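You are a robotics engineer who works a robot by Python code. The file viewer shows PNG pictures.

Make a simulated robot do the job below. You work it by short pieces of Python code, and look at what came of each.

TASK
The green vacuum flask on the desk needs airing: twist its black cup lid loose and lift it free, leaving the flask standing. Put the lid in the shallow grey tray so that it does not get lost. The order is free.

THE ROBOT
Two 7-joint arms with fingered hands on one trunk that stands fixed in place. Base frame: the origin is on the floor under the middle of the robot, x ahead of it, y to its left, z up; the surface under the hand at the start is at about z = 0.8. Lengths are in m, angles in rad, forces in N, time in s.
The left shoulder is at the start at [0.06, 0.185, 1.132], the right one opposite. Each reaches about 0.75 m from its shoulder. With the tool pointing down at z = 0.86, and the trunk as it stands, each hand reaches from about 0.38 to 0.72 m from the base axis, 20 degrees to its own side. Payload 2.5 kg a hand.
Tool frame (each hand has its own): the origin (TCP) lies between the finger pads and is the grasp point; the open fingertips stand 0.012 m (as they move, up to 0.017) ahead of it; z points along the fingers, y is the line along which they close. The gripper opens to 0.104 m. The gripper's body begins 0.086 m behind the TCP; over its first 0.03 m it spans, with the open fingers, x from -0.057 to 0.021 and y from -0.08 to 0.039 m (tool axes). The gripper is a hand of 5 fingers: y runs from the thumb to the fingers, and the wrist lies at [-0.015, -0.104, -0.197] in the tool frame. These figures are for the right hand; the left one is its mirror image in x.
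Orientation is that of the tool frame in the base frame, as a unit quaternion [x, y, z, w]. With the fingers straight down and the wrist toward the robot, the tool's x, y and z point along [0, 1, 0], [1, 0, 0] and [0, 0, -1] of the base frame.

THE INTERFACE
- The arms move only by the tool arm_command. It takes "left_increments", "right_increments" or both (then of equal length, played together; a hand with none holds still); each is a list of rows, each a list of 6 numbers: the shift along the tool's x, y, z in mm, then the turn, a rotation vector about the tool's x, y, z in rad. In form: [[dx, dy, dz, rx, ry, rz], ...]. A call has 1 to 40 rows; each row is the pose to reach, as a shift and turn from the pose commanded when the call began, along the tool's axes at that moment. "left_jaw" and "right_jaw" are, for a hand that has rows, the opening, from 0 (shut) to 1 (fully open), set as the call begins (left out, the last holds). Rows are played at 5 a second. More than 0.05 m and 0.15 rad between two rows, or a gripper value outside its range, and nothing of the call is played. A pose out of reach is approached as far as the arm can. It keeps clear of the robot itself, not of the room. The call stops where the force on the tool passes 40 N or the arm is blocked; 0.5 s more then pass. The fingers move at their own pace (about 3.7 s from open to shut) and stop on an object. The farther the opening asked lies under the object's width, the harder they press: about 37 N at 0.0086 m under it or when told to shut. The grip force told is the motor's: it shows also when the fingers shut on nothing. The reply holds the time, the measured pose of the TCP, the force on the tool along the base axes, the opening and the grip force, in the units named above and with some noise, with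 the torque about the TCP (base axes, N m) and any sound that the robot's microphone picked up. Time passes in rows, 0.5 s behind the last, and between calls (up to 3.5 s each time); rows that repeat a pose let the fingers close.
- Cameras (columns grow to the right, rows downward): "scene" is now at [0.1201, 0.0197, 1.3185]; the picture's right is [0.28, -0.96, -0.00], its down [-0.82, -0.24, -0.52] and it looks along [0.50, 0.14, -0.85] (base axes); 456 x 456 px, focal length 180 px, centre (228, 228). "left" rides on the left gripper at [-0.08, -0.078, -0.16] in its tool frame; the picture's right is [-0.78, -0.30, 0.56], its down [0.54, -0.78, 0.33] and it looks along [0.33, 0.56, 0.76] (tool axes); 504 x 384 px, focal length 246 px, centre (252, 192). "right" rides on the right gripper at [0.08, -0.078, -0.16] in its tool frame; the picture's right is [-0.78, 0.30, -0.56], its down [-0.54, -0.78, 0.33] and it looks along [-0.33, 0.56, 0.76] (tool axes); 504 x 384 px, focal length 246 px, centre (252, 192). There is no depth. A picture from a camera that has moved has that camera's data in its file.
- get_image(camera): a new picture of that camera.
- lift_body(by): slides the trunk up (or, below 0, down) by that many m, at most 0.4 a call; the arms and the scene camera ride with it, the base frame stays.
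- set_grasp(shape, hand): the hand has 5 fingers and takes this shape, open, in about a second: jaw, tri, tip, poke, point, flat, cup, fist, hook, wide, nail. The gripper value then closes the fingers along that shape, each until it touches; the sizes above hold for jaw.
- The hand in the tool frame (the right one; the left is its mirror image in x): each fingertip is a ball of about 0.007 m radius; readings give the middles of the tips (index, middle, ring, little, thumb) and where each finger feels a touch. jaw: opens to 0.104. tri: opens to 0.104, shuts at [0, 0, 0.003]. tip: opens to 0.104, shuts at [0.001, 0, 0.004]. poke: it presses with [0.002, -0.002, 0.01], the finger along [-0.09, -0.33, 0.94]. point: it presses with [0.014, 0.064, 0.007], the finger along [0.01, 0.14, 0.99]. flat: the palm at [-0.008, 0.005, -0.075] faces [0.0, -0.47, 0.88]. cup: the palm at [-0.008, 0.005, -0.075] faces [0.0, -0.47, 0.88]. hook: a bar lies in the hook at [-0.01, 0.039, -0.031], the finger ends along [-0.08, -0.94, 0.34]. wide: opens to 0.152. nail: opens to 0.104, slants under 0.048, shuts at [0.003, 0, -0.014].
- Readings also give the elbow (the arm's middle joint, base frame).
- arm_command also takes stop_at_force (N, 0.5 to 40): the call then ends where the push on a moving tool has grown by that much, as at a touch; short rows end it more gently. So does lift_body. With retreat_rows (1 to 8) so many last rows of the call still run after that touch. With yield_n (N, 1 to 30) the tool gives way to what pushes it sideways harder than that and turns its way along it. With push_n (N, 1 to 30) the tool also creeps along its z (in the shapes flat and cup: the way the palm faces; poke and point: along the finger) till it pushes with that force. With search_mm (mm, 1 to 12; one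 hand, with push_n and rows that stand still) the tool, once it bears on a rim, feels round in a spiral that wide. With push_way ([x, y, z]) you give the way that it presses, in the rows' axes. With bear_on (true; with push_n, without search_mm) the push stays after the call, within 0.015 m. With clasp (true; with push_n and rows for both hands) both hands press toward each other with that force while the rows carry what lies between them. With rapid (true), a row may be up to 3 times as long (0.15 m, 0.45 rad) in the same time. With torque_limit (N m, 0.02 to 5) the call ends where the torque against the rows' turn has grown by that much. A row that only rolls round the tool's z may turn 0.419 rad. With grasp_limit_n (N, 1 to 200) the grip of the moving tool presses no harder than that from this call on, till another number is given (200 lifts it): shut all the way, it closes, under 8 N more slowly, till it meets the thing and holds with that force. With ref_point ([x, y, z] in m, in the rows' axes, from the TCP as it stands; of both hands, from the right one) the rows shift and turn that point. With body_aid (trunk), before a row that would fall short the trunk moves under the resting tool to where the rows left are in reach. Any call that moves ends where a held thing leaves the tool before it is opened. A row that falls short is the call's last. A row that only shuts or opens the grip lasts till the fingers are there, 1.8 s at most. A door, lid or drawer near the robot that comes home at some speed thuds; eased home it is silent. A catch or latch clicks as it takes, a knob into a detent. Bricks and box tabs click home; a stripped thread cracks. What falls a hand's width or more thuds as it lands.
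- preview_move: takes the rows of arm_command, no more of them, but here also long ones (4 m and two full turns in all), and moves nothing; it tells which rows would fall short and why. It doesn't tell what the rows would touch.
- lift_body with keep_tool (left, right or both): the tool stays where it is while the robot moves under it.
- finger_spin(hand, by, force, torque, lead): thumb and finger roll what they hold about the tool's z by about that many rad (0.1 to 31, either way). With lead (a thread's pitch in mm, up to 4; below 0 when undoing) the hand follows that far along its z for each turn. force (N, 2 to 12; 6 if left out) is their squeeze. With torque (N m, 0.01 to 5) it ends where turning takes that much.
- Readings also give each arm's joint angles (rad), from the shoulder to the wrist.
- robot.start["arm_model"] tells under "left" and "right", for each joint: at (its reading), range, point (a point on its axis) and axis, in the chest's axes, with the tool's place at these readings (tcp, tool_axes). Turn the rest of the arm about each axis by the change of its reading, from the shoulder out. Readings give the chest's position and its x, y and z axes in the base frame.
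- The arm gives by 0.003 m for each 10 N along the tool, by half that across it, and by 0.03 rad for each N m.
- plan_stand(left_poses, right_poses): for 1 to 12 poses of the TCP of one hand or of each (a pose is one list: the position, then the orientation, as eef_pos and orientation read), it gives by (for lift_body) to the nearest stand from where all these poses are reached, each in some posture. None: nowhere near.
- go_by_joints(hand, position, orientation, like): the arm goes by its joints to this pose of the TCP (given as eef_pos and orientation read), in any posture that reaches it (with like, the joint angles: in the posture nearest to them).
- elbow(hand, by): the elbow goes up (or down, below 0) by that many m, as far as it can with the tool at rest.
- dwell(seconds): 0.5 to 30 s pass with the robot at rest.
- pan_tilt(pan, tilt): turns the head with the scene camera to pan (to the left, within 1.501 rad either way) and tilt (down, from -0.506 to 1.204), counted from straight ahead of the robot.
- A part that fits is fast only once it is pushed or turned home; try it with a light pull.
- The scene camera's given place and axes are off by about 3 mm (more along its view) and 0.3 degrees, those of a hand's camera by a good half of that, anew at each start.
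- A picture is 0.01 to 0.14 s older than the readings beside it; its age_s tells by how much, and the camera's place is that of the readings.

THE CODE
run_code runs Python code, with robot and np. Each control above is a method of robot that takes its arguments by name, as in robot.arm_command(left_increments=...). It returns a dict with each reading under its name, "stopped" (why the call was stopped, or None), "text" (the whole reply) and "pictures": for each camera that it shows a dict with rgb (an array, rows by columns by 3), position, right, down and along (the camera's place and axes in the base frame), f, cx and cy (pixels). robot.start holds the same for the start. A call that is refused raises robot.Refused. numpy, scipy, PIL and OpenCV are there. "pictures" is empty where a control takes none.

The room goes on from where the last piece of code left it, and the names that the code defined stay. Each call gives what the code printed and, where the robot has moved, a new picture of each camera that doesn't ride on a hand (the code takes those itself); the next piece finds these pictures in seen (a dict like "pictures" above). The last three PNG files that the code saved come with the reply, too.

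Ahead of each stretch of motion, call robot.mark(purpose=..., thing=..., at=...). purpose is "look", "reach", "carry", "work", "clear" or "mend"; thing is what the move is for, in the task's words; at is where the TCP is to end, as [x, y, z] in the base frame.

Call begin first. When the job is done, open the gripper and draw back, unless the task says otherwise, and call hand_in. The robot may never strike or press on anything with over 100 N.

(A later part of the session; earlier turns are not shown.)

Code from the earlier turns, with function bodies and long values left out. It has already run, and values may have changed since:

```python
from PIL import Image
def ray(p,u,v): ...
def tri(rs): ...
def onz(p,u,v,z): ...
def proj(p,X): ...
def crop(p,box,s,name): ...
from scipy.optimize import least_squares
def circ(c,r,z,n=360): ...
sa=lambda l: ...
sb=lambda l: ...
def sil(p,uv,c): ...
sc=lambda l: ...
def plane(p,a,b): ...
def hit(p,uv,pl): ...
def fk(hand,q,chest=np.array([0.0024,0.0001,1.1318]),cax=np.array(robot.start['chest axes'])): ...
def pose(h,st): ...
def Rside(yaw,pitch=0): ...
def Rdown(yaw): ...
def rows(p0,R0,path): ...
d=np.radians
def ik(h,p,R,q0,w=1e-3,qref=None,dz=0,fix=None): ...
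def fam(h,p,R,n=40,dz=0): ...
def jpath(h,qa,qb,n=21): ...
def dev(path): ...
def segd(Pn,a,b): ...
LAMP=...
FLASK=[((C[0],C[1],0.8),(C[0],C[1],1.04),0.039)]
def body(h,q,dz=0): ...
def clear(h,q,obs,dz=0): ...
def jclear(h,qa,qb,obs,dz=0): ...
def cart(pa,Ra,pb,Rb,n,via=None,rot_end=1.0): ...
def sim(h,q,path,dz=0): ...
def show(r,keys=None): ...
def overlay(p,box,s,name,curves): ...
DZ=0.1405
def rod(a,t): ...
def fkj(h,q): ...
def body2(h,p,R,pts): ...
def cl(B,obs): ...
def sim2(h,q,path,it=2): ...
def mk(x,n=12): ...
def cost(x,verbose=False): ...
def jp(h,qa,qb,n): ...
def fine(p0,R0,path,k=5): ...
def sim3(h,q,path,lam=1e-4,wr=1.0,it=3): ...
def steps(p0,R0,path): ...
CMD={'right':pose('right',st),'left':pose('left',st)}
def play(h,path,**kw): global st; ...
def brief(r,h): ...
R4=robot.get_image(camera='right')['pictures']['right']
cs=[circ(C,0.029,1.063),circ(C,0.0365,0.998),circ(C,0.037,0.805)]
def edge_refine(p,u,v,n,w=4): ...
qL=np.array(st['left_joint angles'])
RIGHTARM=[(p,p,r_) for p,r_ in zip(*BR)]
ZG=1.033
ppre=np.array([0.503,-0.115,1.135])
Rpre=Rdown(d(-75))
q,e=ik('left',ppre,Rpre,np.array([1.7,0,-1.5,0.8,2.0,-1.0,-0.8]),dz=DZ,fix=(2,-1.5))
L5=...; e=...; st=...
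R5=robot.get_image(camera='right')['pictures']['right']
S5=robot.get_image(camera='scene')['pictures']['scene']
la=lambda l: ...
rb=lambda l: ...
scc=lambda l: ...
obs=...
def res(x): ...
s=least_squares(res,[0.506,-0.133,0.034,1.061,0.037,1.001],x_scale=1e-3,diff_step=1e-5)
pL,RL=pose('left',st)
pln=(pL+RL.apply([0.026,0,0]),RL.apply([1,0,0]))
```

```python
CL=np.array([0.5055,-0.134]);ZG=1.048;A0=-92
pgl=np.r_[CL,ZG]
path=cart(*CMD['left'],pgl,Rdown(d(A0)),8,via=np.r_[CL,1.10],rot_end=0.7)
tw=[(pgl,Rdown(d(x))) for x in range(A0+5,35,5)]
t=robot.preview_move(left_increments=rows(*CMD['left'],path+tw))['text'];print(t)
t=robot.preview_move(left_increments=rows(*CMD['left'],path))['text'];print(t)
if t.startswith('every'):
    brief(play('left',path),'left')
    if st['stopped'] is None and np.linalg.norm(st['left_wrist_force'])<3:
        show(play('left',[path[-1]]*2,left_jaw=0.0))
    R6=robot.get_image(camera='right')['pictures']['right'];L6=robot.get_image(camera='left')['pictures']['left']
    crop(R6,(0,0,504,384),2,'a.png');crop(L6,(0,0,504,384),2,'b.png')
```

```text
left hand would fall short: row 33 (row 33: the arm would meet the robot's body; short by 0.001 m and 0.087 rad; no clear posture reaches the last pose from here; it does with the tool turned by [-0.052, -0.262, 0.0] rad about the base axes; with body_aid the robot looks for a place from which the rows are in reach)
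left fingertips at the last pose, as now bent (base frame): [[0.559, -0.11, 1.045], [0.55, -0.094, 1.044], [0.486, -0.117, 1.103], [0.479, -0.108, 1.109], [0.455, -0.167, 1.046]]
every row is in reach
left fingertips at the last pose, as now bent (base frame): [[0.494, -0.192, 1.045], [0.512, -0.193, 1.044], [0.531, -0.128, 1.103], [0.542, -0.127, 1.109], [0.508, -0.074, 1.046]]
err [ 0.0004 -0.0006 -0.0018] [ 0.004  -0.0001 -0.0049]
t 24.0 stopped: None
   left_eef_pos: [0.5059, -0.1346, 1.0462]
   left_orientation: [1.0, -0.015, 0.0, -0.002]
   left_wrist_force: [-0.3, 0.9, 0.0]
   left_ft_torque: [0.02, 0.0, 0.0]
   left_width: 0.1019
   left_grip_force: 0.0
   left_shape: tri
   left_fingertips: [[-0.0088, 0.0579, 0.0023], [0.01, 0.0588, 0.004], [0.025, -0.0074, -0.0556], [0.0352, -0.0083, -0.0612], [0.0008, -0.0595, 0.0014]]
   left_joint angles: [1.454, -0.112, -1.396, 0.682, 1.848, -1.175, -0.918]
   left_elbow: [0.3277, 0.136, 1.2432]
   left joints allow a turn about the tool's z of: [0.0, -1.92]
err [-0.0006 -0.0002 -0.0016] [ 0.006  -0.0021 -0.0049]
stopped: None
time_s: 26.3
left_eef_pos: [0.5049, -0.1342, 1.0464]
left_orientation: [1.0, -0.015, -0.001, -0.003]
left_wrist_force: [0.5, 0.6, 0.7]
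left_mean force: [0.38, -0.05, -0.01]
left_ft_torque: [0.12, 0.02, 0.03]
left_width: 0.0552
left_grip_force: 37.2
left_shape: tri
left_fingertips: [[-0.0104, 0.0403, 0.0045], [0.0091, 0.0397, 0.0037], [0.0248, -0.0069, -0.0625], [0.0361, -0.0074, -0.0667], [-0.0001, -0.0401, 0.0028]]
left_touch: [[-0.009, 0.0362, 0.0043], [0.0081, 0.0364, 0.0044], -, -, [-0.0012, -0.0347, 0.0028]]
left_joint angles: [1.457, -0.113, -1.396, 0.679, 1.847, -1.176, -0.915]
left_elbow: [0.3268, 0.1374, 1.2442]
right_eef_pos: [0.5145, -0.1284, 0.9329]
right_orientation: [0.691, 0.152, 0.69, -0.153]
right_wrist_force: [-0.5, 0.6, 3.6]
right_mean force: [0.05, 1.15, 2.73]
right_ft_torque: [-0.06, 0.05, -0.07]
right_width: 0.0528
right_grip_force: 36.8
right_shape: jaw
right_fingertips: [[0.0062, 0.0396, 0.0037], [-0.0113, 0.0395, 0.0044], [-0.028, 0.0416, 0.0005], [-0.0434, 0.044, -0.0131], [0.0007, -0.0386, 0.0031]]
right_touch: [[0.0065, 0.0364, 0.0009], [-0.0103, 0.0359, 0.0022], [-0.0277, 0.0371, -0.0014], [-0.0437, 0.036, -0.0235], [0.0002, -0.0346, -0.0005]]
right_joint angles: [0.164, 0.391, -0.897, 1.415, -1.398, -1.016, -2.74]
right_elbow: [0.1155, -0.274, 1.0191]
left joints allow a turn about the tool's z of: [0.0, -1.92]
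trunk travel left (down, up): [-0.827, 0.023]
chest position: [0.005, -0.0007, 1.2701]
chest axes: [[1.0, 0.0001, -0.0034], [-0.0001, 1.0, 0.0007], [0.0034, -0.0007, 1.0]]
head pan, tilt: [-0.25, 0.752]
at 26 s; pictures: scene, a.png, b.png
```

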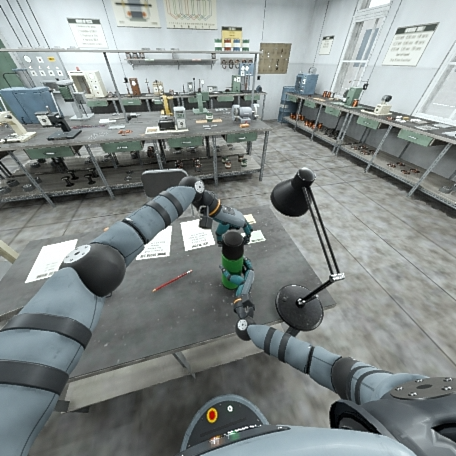

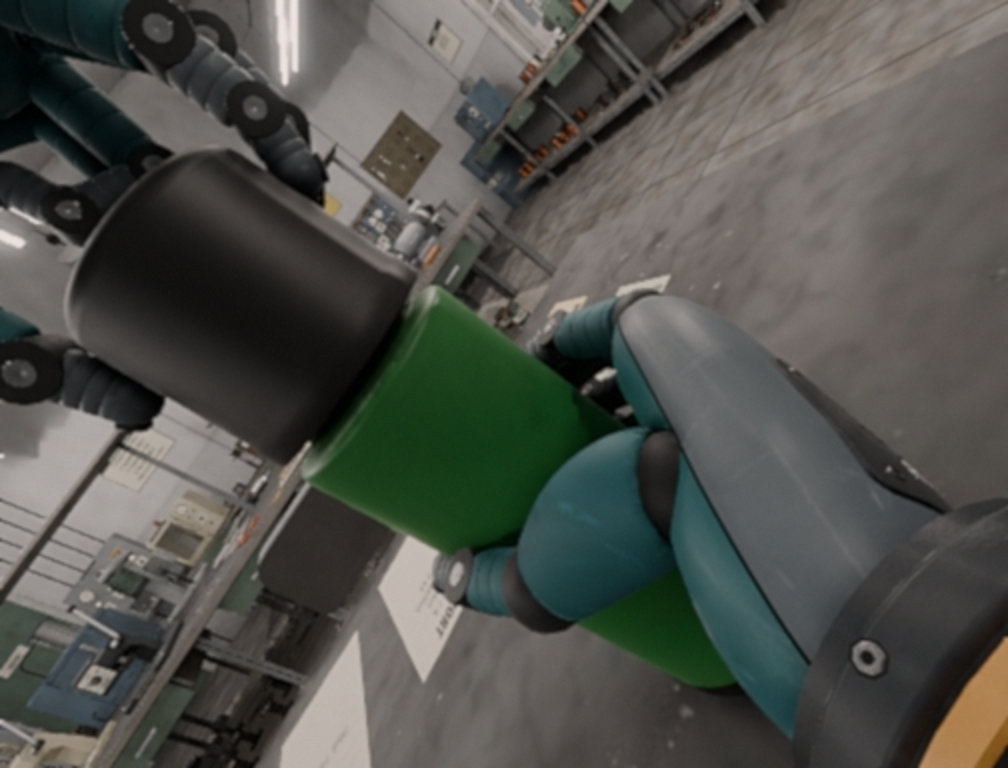

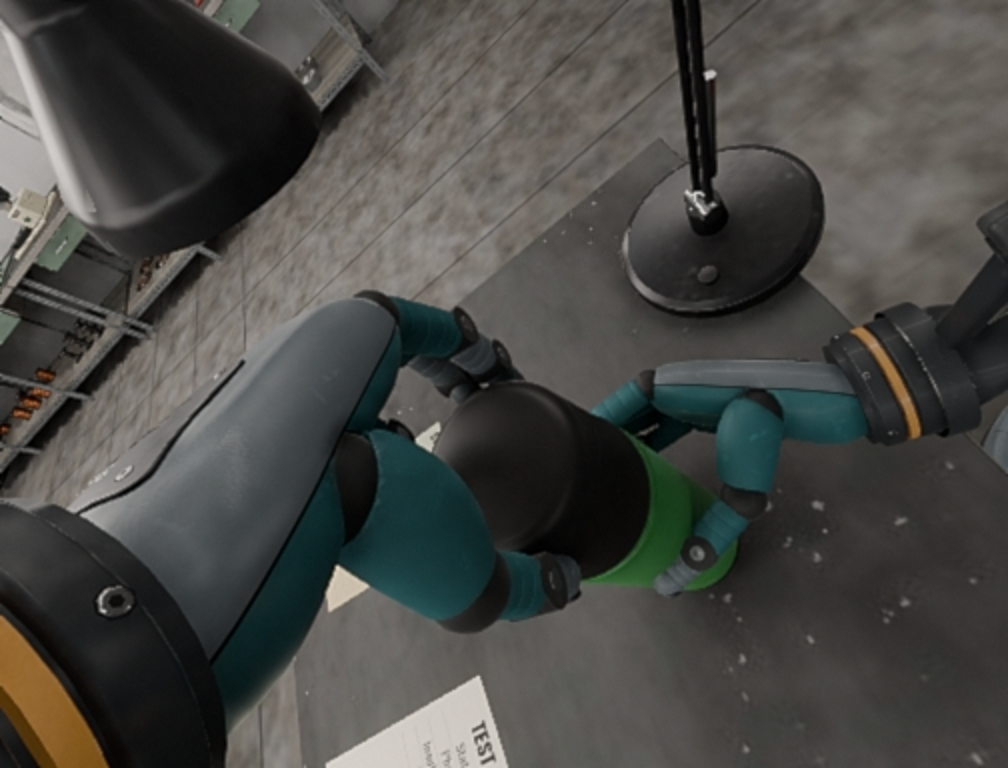

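```python
def both(r):
    print('t',r['time_s'],'stopped:',r['stopped'])
    for l in r['text'].split('\n'):
        if not l.startswith(('chest','trunk','head','time_s')) and not any(k in l for k in ('elbow','shape','fingertips')):print('  ',l)
def twist(a,b,z0,z1,step=9):
    n=int(np.ceil(abs(b-a)/step));return [(np.r_[CL,z0+(z1-z0)*t],Rdown(d(a+(b-a)*t))) for t in np.linspace(0,1,n+1)[1:]]
robot.mark(purpose="work",thing="black cup lid",at=pgl.tolist())
both(play('left',twist(A0,A0+24,ZG,ZG+0.0002,4),torque_limit=3.0))
R7=robot.get_image(camera='right')['pictures']['right']
def enh(ps,box,name,s=4):
    from scipy.ndimage import gaussian_filter as gf
    o=[]
    for p in ps:
        g=p['rgb'][box[1]:box[3],box[0]:box[2],1].astype(float);o.append(np.clip(128+25*(gf(g,0.8)-gf(g,5)),0,255))
    im=Image.fromarray(np.hstack(o).astype(np.uint8));im.resize((im.width*s,im.height*s),Image.BICUBIC).save(name)
enh([R6,R7],(30,70,300,290),'b.png',3);crop(R7,(0,0,504,384),2,'a.png')
```

```text
err [-0.0032 -0.0018 -0.0014] [ 0.0031 -0.0055  0.0261]
t 28.0 stopped: None
   left_eef_pos: [0.5023, -0.1358, 1.0468]
   left_orientation: [0.984, 0.178, -0.003, -0.001]
   left_wrist_force: [-4.5, -2.9, -1.1]
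   left_ft_torque: [0.09, 0.1, -0.93]
   left_width: 0.0512
   left_grip_force: 36.9
   left_touch: [[-0.0097, 0.0362, 0.0038], [0.0069, 0.0362, 0.0042], -, -, [-0.0008, -0.0363, 0.0029]]
   left_joint angles: [1.517, 0.049, -1.581, 1.089, 1.663, -0.901, -0.222]
   right_eef_pos: [0.5168, -0.1288, 0.932]
   right_orientation: [0.691, 0.166, 0.685, -0.161]
   right_wrist_force: [5.7, 1.1, 0.8]
   right_ft_torque: [-0.41, 0.17, 0.97]
   right_width: 0.0505
   right_grip_force: 37.0
   right_touch: [[0.007, 0.0361, -0.0058], [-0.0105, 0.0299, 0.0027], [-0.0279, 0.0339, -0.0041], [-0.0443, 0.0321, -0.0392], [-0.0014, -0.0338, -0.009]]
   right_joint angles: [0.171, 0.408, -0.906, 1.412, -1.403, -0.988, -2.73]
   left joints allow a turn about the tool's z of: [0.524, -1.571]
at 28 s; pictures: scene, b.png, a.png
```

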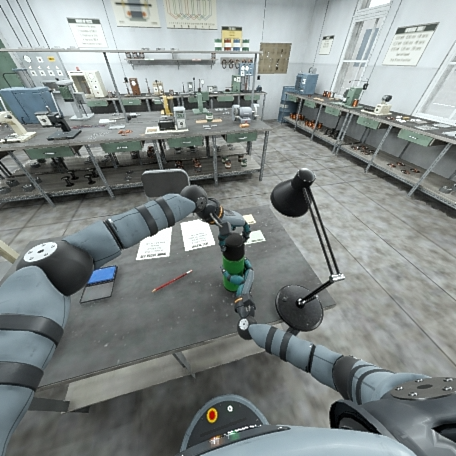

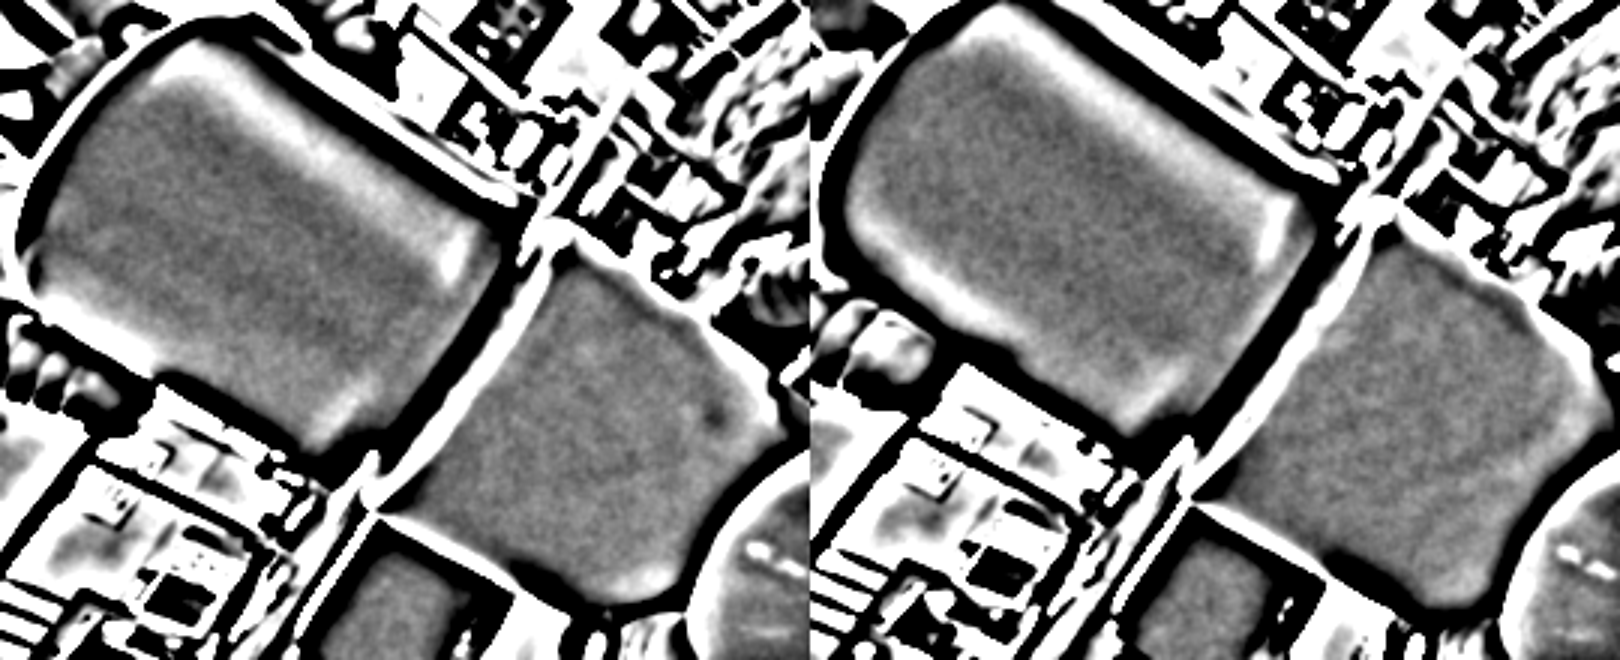

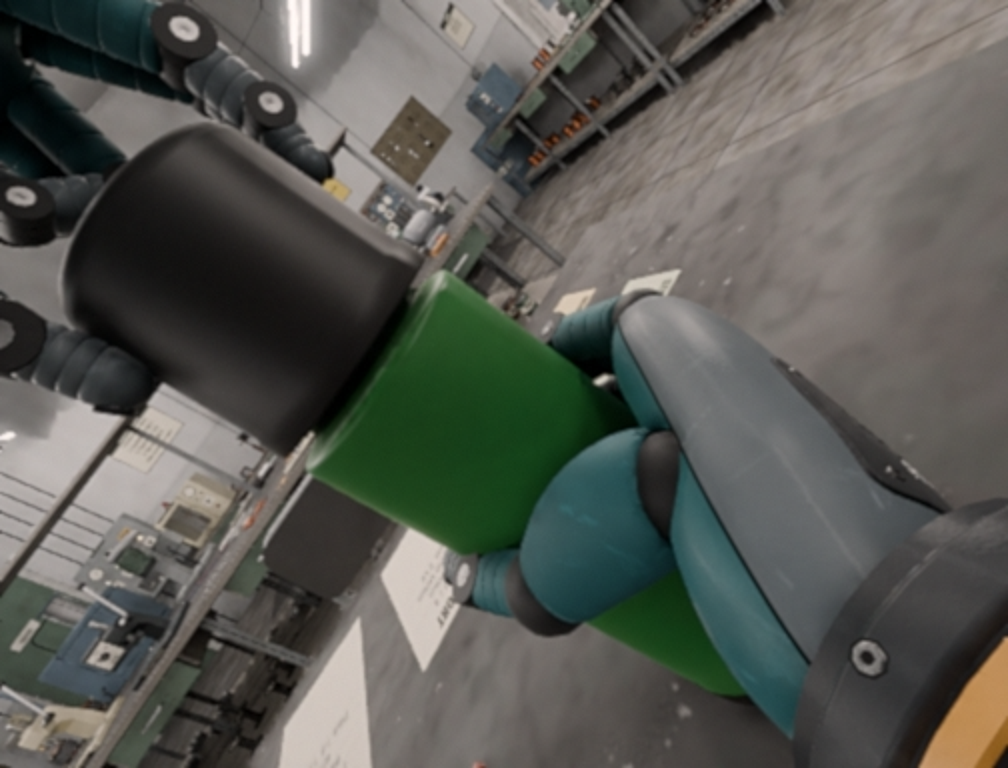

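```python
def avg(cam,n=12):
    ps=[robot.get_image(camera=cam) for _ in range(n)]
    p=dict(ps[0]['pictures'][cam]);p['rgb']=np.mean([q['pictures'][cam]['rgb'].astype(float) for q in ps],0)
    print(cam,'noise',np.std([q['pictures'][cam]['rgb'].astype(float) for q in ps],0).mean(),ps[-1].get('time_s'))
    return p
R7a=avg('right');L7a=avg('left')
R6a=dict(R6);R6a['rgb']=(R4['rgb'].astype(float)+R5['rgb']+R6['rgb'])/3
def enh(ps,box,name,s=4,k=30):
    from scipy.ndimage import gaussian_filter as gf
    o=[]
    for p in ps:
        g=p['rgb'][box[1]:box[3],box[0]:box[2]].astype(float).mean(2);o.append(np.clip(128+k*(gf(g,0.7)-gf(g,4)),0,255))
    im=Image.fromarray(np.hstack(o).astype(np.uint8));im.resize((im.width*s,im.height*s),Image.BICUBIC).save(name)
enh([R6a,R7a],(140,125,320,290),'a.png',4,50)
def side(ps,box,name,s=4,g=1.8):
    im=Image.fromarray(np.clip(np.hstack([p['rgb'][box[1]:box[3],box[0]:box[2]].astype(float) for p in ps])*g,0,255).astype(np.uint8));im.resize((im.width*s,im.height*s),Image.BICUBIC).save(name)
side([R6a,R7a],(140,125,320,290),'b.png');side([L6,L7a],(200,150,410,320),'c.png')
print(st['right_fingertips'],st['left_fingertips'])
```

```text
right noise 4.482248354211486 None
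left noise 3.614115324636281 None
[[0.0069, 0.0364, 0.0047], [-0.0094, 0.0339, 0.0038], [-0.0276, 0.0365, 0.0003], [-0.0422, 0.0487, -0.015], [-0.0021, -0.0336, 0.0015]] [[-0.0108, 0.0392, 0.0037], [0.0083, 0.0404, 0.004], [0.0256, -0.005, -0.0663], [0.0372, -0.0056, -0.0714], [-0.0001, -0.0401, 0.0028]]
at 28 s; pictures: a.png, b.png, c.png
```

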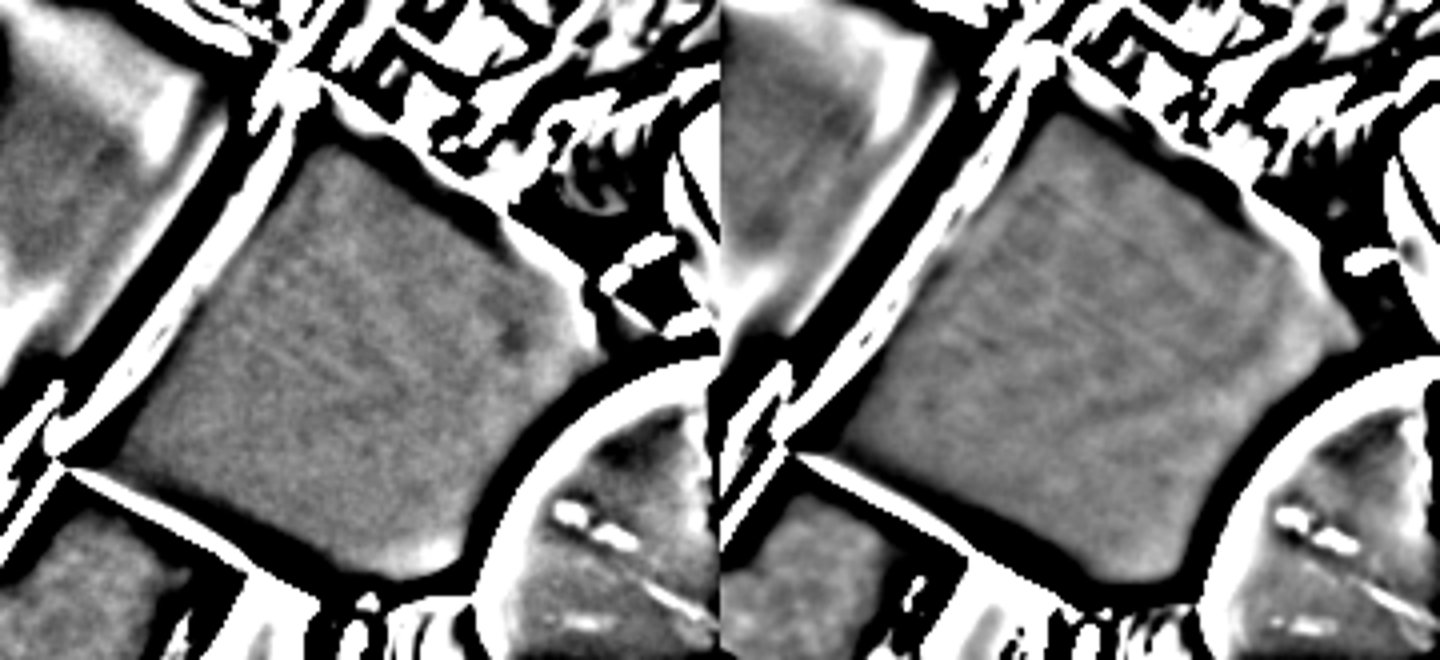

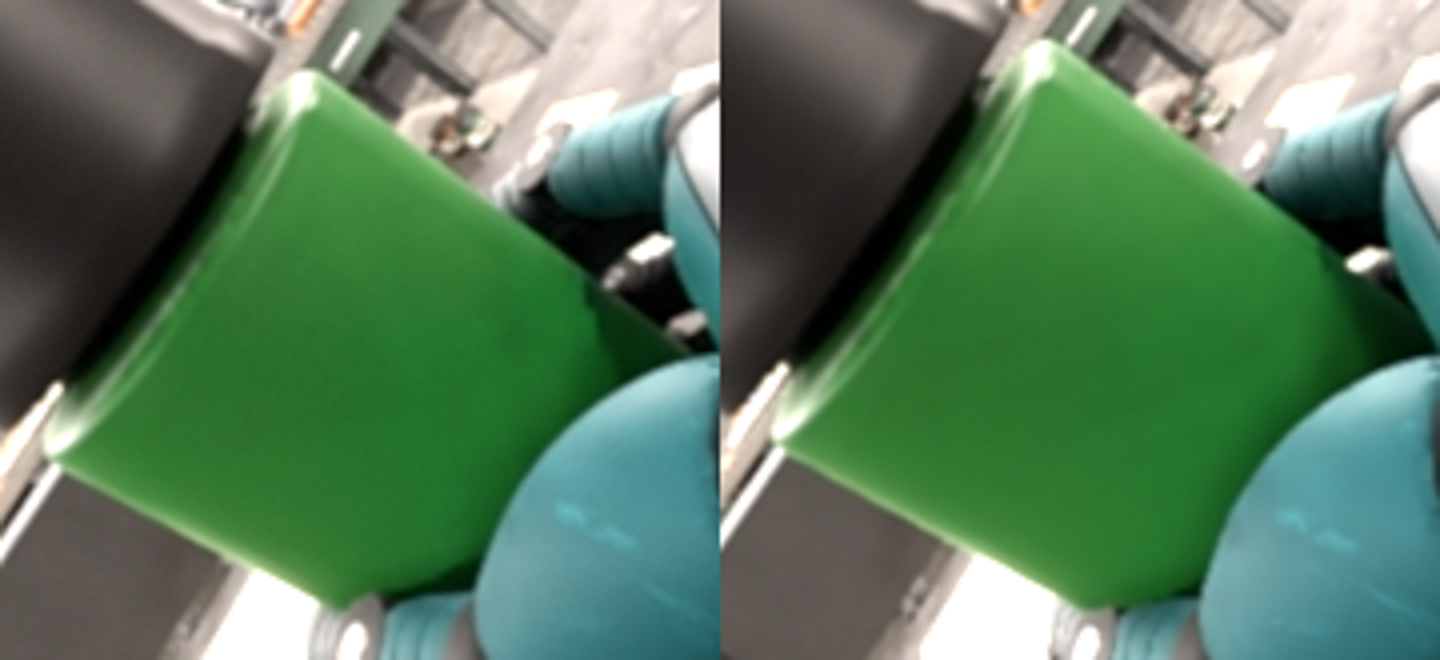

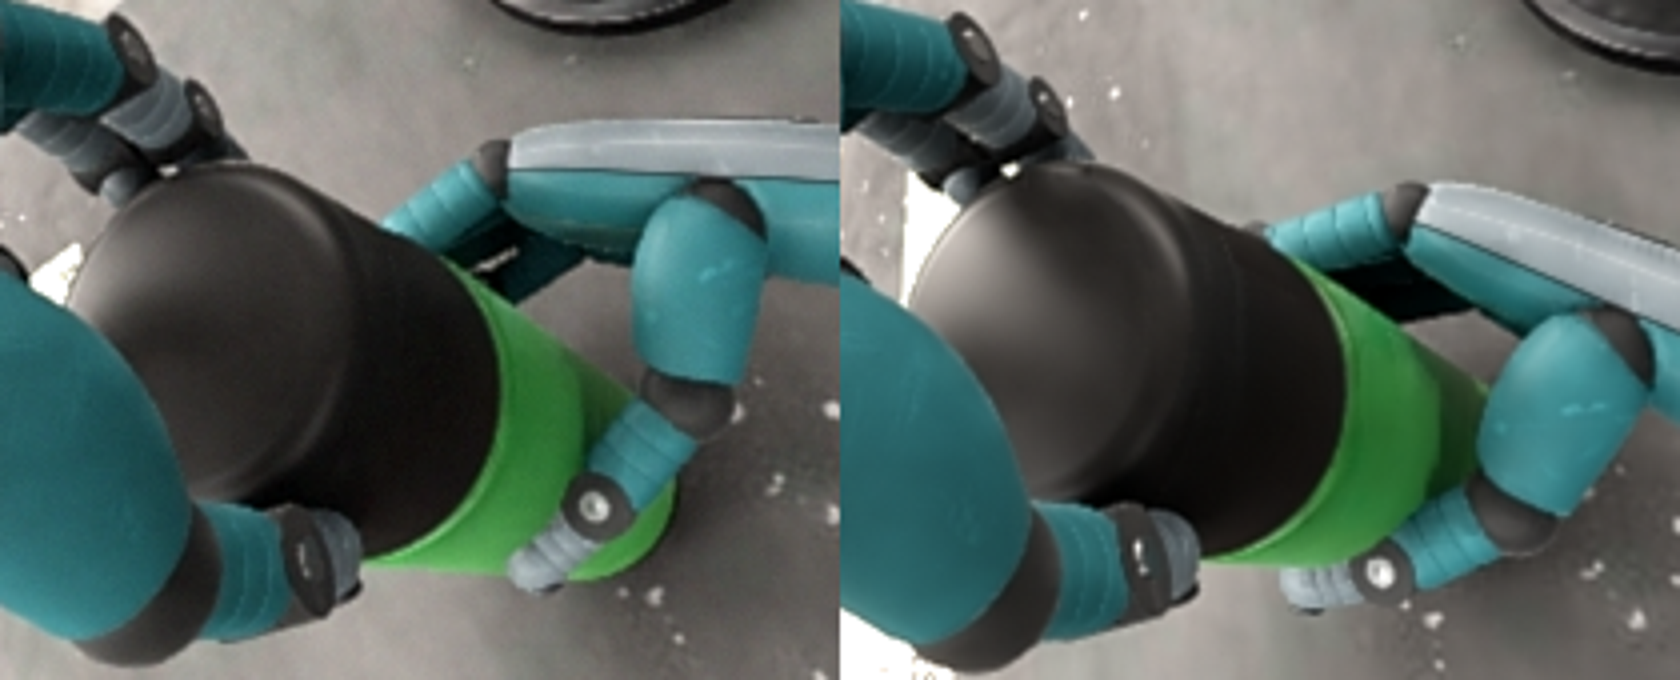

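```python
from scipy.ndimage import map_coordinates, gaussian_filter as gf
RB=0.0378
def greenness(p):
    im=p['rgb'].astype(float);return im[:,:,1]-0.5*(im[:,:,0]+im[:,:,2])
def axis_fit(p,ea,eb):
    pls=[]
    for (a,b) in (ea,eb):
        a=np.array(a,float);b=np.array(b,float);t=(b-a);n=np.array([t[1],-t[0]])
        pts=[edge_refine(p,*(a+(b-a)*k),n,3) for k in np.linspace(0,1,14)]
        D=np.array([ray(p,*q)[1] for q in pts]);w=np.ones(len(D))
        for it in range(5):
            nn=np.linalg.svd(D*w[:,None])[2][-1];w=1/np.sqrt(1+((D@nn)*p['f']/0.3)**2)
        pls.append((nn,D.mean(0)))
    n1,n2=pls[0][0],pls[1][0]
    if n1@pls[1][1]<0:n1=-n1
    if n2@pls[0][1]<0:n2=-n2
    ax=np.cross(n1,n2);ax/=np.linalg.norm(ax);ax*=np.sign(ax[2])
    c=np.linalg.solve(np.array([n1,n2,ax]),[RB,RB,0])+p['position'];return c,ax
f4=lambda u,v:(140+u/4,125+v/4)
A6=axis_fit(R6a,(f4(335,90),f4(570,265)),(f4(70,465),f4(320,600)))
A7=axis_fit(R7a,(f4(355,60),f4(580,235)),(f4(80,455),f4(345,598)))
print(A6,A7)
def unwrap(p,A,zr=(-0.075,-0.015),th=np.arange(-65,65.1,0.5),r=RB,az0=np.pi):
    c,ax=A;e1=np.array([np.cos(az0),np.sin(az0),0]);e1-=ax*(e1@ax);e1/=np.linalg.norm(e1);e2=np.cross(ax,e1)
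    Z,T=np.meshgrid(np.arange(zr[1],zr[0],-0.0004),d(th),indexing='ij')
    X=c+Z[...,None]*ax+r*(np.cos(T)[...,None]*e1+np.sin(T)[...,None]*e2)
    uv=proj(p,X.reshape(-1,3));g=p['rgb'].astype(float).mean(2)
    return map_coordinates(g,[uv[:,1]-0.5,uv[:,0]-0.5],order=3).reshape(Z.shape)
U6,U7=unwrap(R6a,A6),unwrap(R7a,A7)
hp=lambda U:gf(U,(2,1.2))-gf(U,(2,6))
im=Image.fromarray(np.clip(128+70*np.vstack([hp(U6),hp(U7)]),0,255).astype(np.uint8));im.resize((im.width*4,im.height*4),Image.BICUBIC).save('a.png')
def corr(Ua,Ub,r0=40,r1=120,rngs=range(-20,70,2)):
    a,b=hp(Ua)[r0:r1],hp(Ub)[r0:r1];out=[]
    for s_ in rngs:
        x=a[:,35:160];y=b[:,35+s_:160+s_];out.append((s_*0.5,round(float(np.corrcoef(x.ravel(),y.ravel())[0,1]),2)))
    return out
print(corr(U6,U7))
```

```text
(array([ 0.5024, -0.1334,  1.0177]), array([-0.03  ,  0.0022,  0.9995])) (array([ 0.4989, -0.1357,  1.0133]), array([0.0007, 0.0124, 0.9999]))
[(-10.0, 0.27), (-9.0, 0.19), (-8.0, 0.07), (-7.0, -0.03), (-6.0, -0.06), (-5.0, -0.02), (-4.0, 0.07), (-3.0, 0.16), (-2.0, 0.22), (-1.0, 0.27), (0.0, 0.33), (1.0, 0.31), (2.0, 0.15), (3.0, -0.04), (4.0, -0.12), (5.0, -0.13), (6.0, -0.12), (7.0, -0.09), (8.0, -0.01), (9.0, 0.05), (10.0, 0.03), (11.0, 0.01), (12.0, 0.07), (13.0, 0.15), (14.0, 0.13), (15.0, 0.03), (16.0, -0.01), (17.0, 0.06), (18.0, 0.1), (19.0, 0.03), (20.0, -0.08), (21.0, -0.13), (22.0, -0.11), (23.0, -0.08), (24.0, -0.06), (25.0, -0.03), (26.0, -0.02), (27.0, -0.03), (28.0, -0.03), (29.0, -0.01), (30.0, 0.0), (31.0, 0.0), (32.0, -0.0), (33.0, 0.01), (34.0, 0.03)]
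at 28 s; pictures: a.png
```

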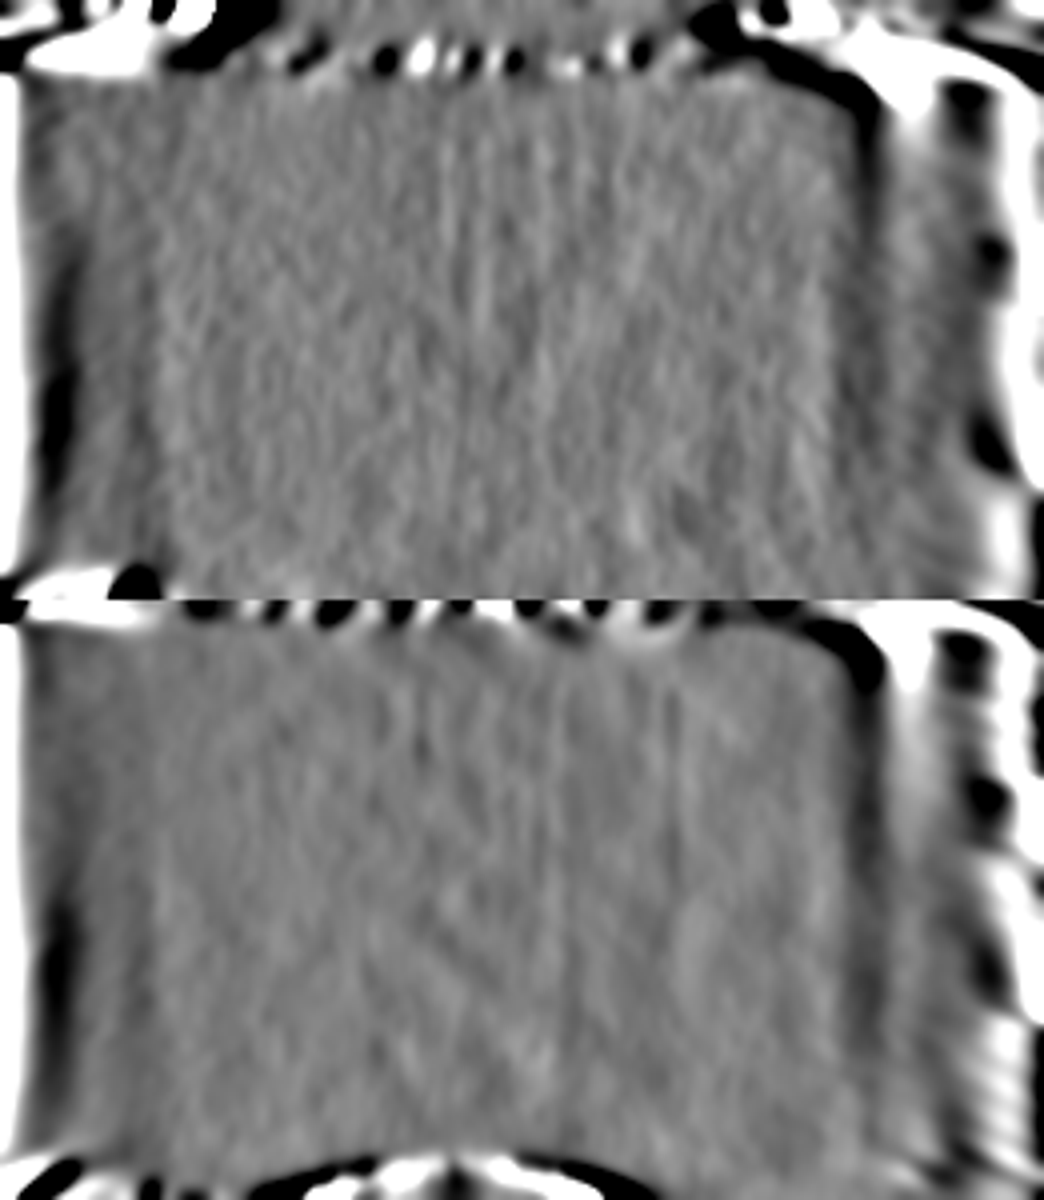

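```python
R7a=avg('right',30);L7a=avg('left',30)
both(play('left',twist(A0+24,A0+32,ZG+0.0002,ZG+0.0003,3),torque_limit=3.0))
print(st['right_fingertips'],st['left_fingertips'])
R8a=avg('right',30);L8a=avg('left',30)
enh([R7a,R8a],(140,125,320,290),'a.png',4,50)
enh([L7a,L8a],(205,180,385,310),'b.png',4,40)
side([R7a,R8a],(140,125,240,245),'c.png',7,2.2)
```

```text
right noise 4.499680561322537 None
left noise 4.254119875384411 None
err [-0.0045 -0.0011 -0.0001] [ 0.0054 -0.0048  0.0472]
t 28.9 stopped: None
   left_eef_pos: [0.501, -0.1351, 1.0482]
   left_orientation: [0.972, 0.236, -0.003, -0.002]
   left_wrist_force: [-4.5, -1.4, -0.3]
   left_ft_torque: [0.2, 0.15, -1.47]
   left_width: 0.0511
   left_grip_force: 37.0
   left_touch: [[-0.0104, 0.0353, 0.0039], [0.0089, 0.0375, 0.0037], -, -, [0.0022, -0.0345, 0.0027]]
   left_joint angles: [1.546, 0.066, -1.63, 1.169, 1.566, -0.86, 0.012]
   right_eef_pos: [0.5152, -0.1274, 0.9303]
   right_orientation: [0.691, 0.174, 0.682, -0.165]
   right_wrist_force: [5.2, 0.5, 1.8]
   right_ft_torque: [-0.61, 0.11, 1.48]
   right_width: 0.05
   right_grip_force: 37.1
   right_touch: [[0.0072, 0.0349, -0.0049], [-0.0094, 0.0304, 0.0006], [-0.0279, 0.0329, -0.0041], [-0.0446, 0.0311, -0.0376], [-0.001, -0.0329, -0.0052]]
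   right_joint angles: [0.171, 0.421, -0.909, 1.417, -1.407, -0.976, -2.726]
   left joints allow a turn about the tool's z of: [0.698, -1.396]
[[0.0069, 0.0347, 0.0039], [-0.0094, 0.0339, 0.0038], [-0.0277, 0.0362, 0.0], [-0.0425, 0.0469, -0.0142], [0.0002, -0.0353, 0.002]] [[-0.0108, 0.0392, 0.0037], [0.008, 0.0408, 0.0045], [0.0256, -0.005, -0.0663], [0.0372, -0.0056, -0.0714], [0.0037, -0.039, 0.0037]]
right noise 4.268368666391021 None
left noise 4.494786174906742 None
at 29 s; pictures: scene, a.png, b.png, c.png
```

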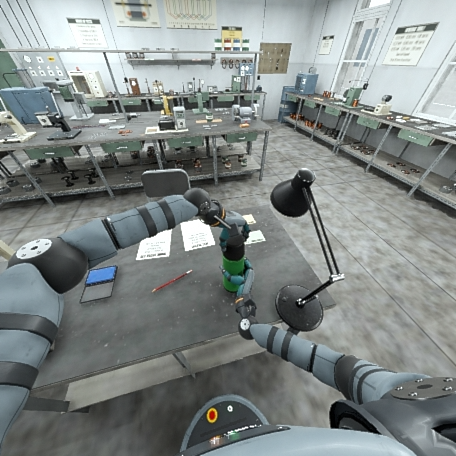

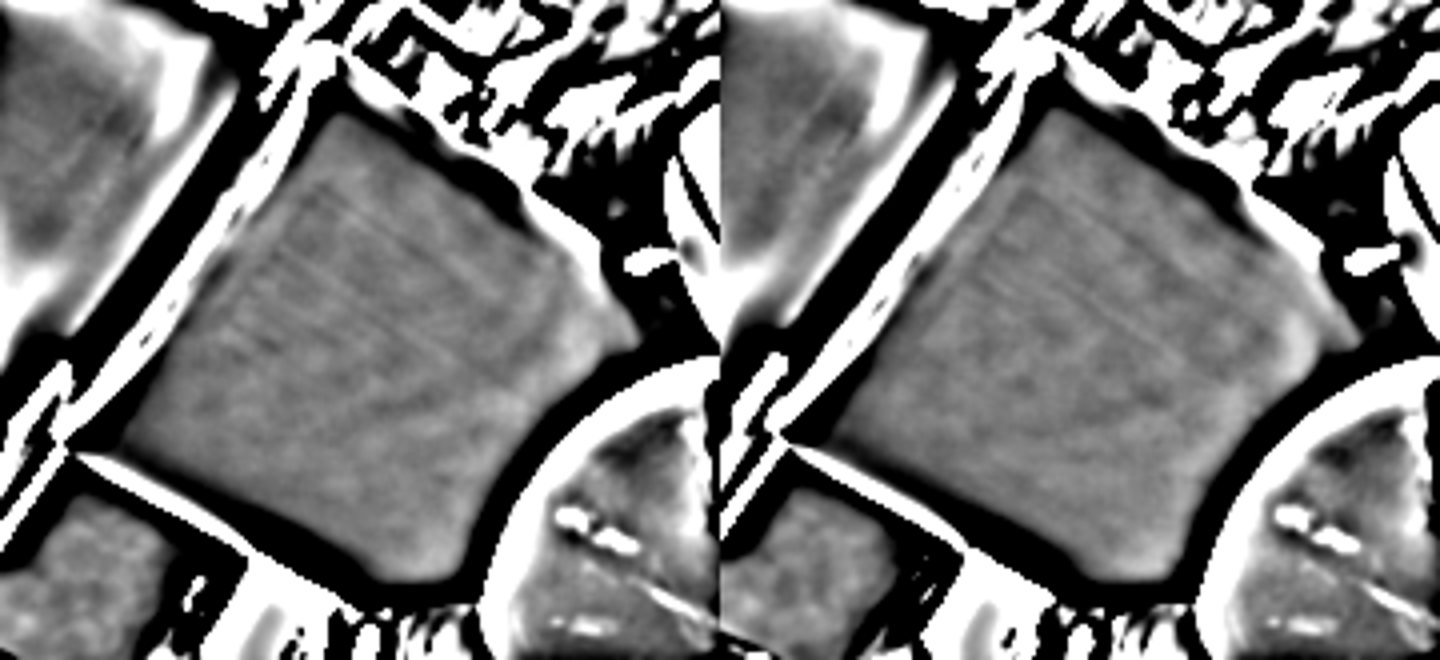

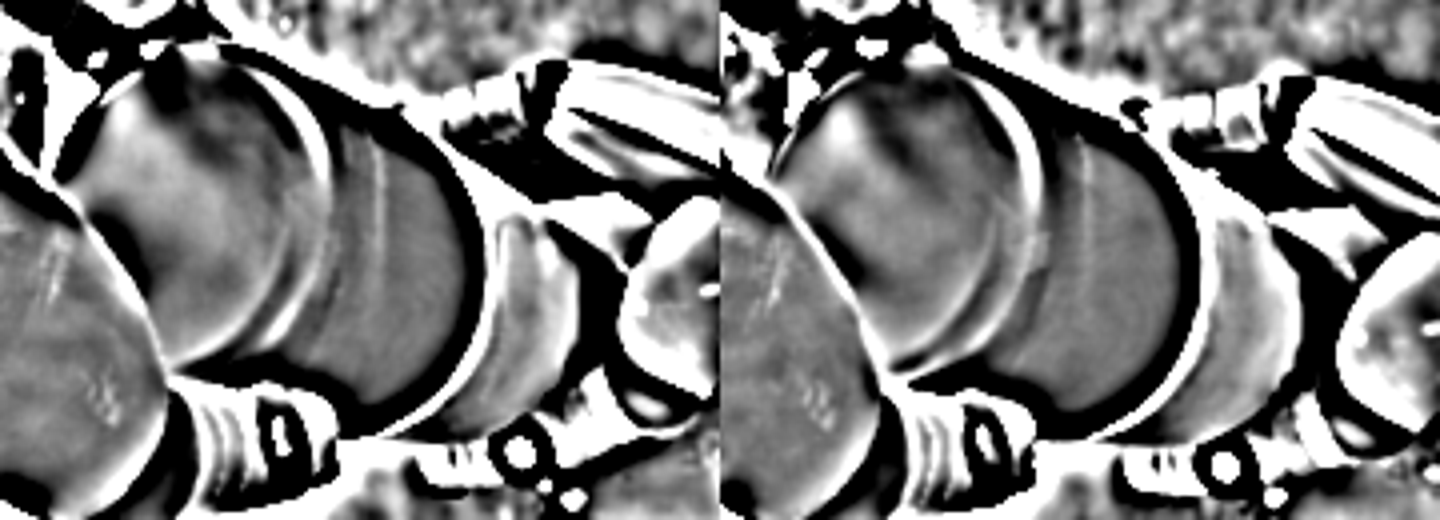

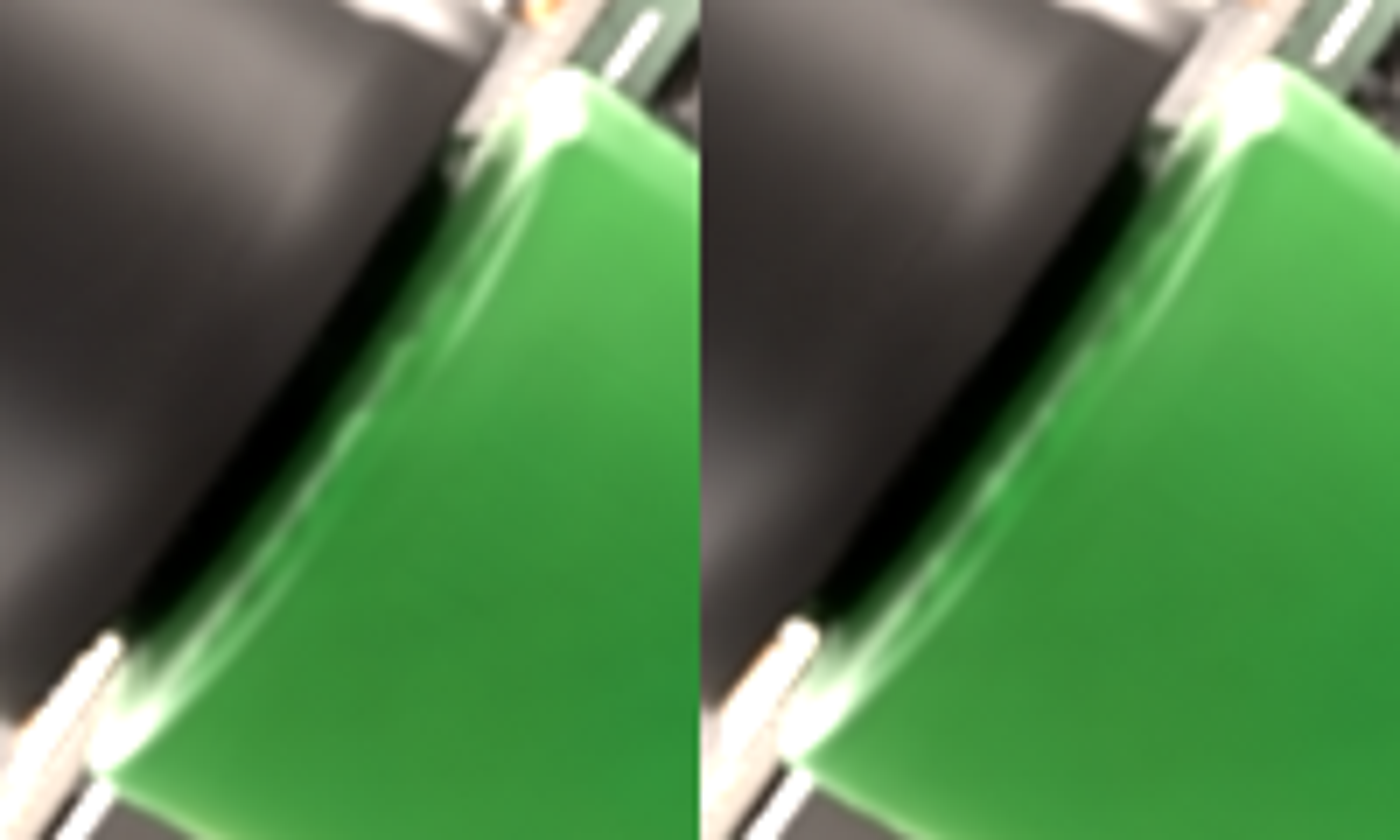

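```python
both(play('left',twist(A0+32,A0+44,ZG+0.0003,ZG+0.0004,4),torque_limit=2.0))
print(st['right_fingertips'],st['left_fingertips'])
R9a=avg('right',25);L9a=avg('left',25)
enh([R8a,R9a],(140,125,320,290),'a.png',4,50)
enh([L8a,L9a],(205,180,385,310),'b.png',4,40)
```

```text
err [-0.0055 -0.0033 -0.0011] [ 0.004  -0.0049  0.0497]
t 30.0 stopped: None
   left_eef_pos: [0.5, -0.1373, 1.0473]
   left_orientation: [0.942, 0.335, -0.003, -0.001]
   left_wrist_force: [-5.0, -2.6, -0.3]
   left_ft_torque: [0.24, 0.27, -1.33]
   left_width: 0.0505
   left_grip_force: 37.0
   left_touch: [[-0.0091, 0.0335, 0.0038], [0.0081, 0.0375, 0.0047], -, -, [0.0029, -0.0354, 0.0028]]
   left_joint angles: [1.597, 0.065, -1.714, 1.264, 1.396, -0.834, 0.414]
   right_eef_pos: [0.5148, -0.1263, 0.9308]
   right_orientation: [0.691, 0.178, 0.681, -0.163]
   right_wrist_force: [6.2, 1.8, 0.3]
   right_ft_torque: [-0.65, 0.16, 1.33]
   right_width: 0.0501
   right_grip_force: 36.9
   right_touch: [[0.007, 0.0351, -0.0053], [-0.0102, 0.0285, 0.001], [-0.0277, 0.0332, -0.0034], [-0.0437, 0.0307, -0.0378], [-0.0008, -0.0329, -0.0052]]
   right_joint angles: [0.173, 0.415, -0.913, 1.407, -1.412, -0.974, -2.723]
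   left joints allow a turn about the tool's z of: [0.873, -1.222]
[[0.0069, 0.0347, 0.0039], [-0.0098, 0.033, 0.0041], [-0.0274, 0.0354, -0.0001], [-0.0425, 0.0469, -0.0142], [0.0004, -0.0363, 0.0017]] [[-0.0105, 0.0382, 0.0041], [0.0094, 0.0408, 0.0049], [0.0256, -0.005, -0.0663], [0.0372, -0.0056, -0.0714], [0.0029, -0.04, 0.0033]]
right noise 3.7666632466948107 None
left noise 3.455989511292914 None
at 30 s; pictures: scene, a.png, b.png
```

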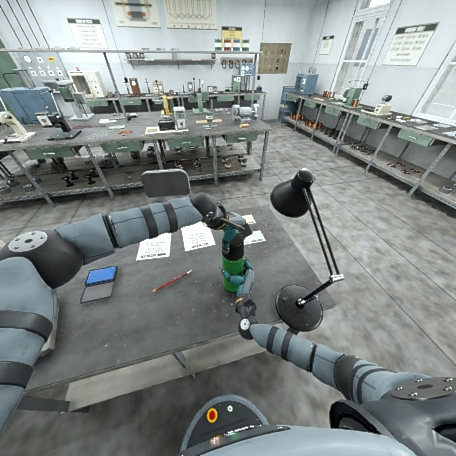

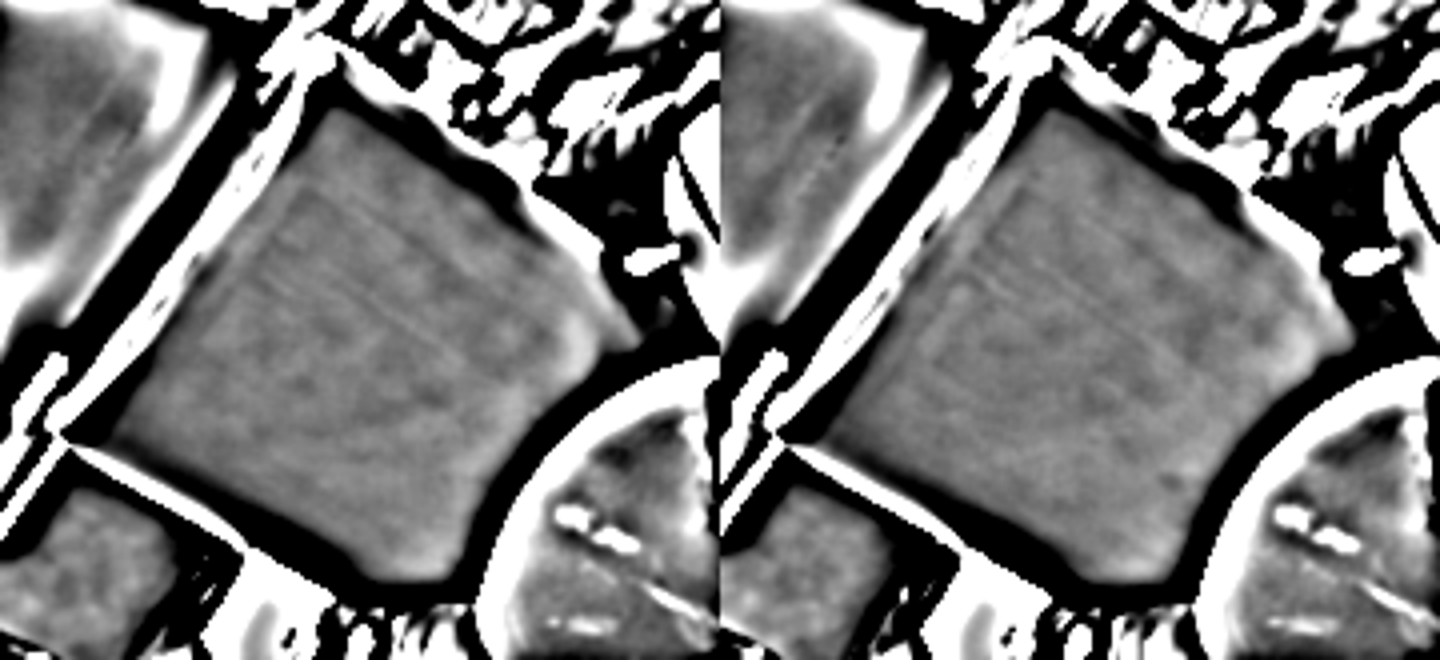

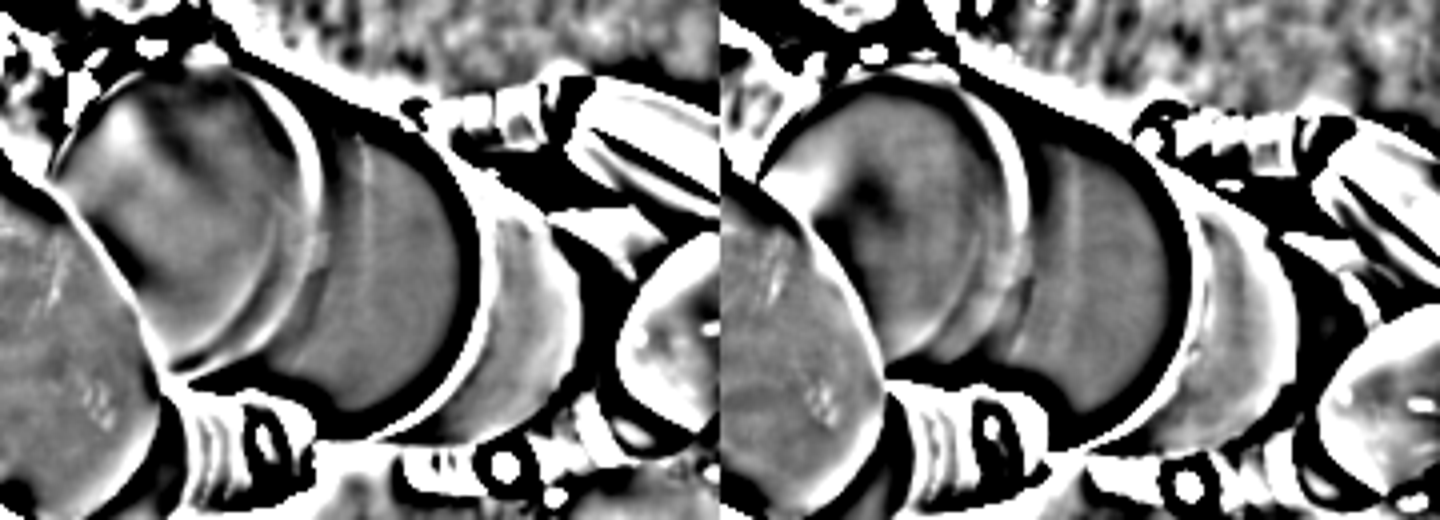

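```python
enh([R7a,R8a,R9a],(25,50,220,240),'a.png',3,60)
enh([L7a,L8a,L9a],(210,185,340,300),'b.png',5,60)
side([L7a,L8a,L9a],(210,185,340,300),'c.png',5,3)
```

```text
at 30 s; pictures: a.png, b.png, c.png
```

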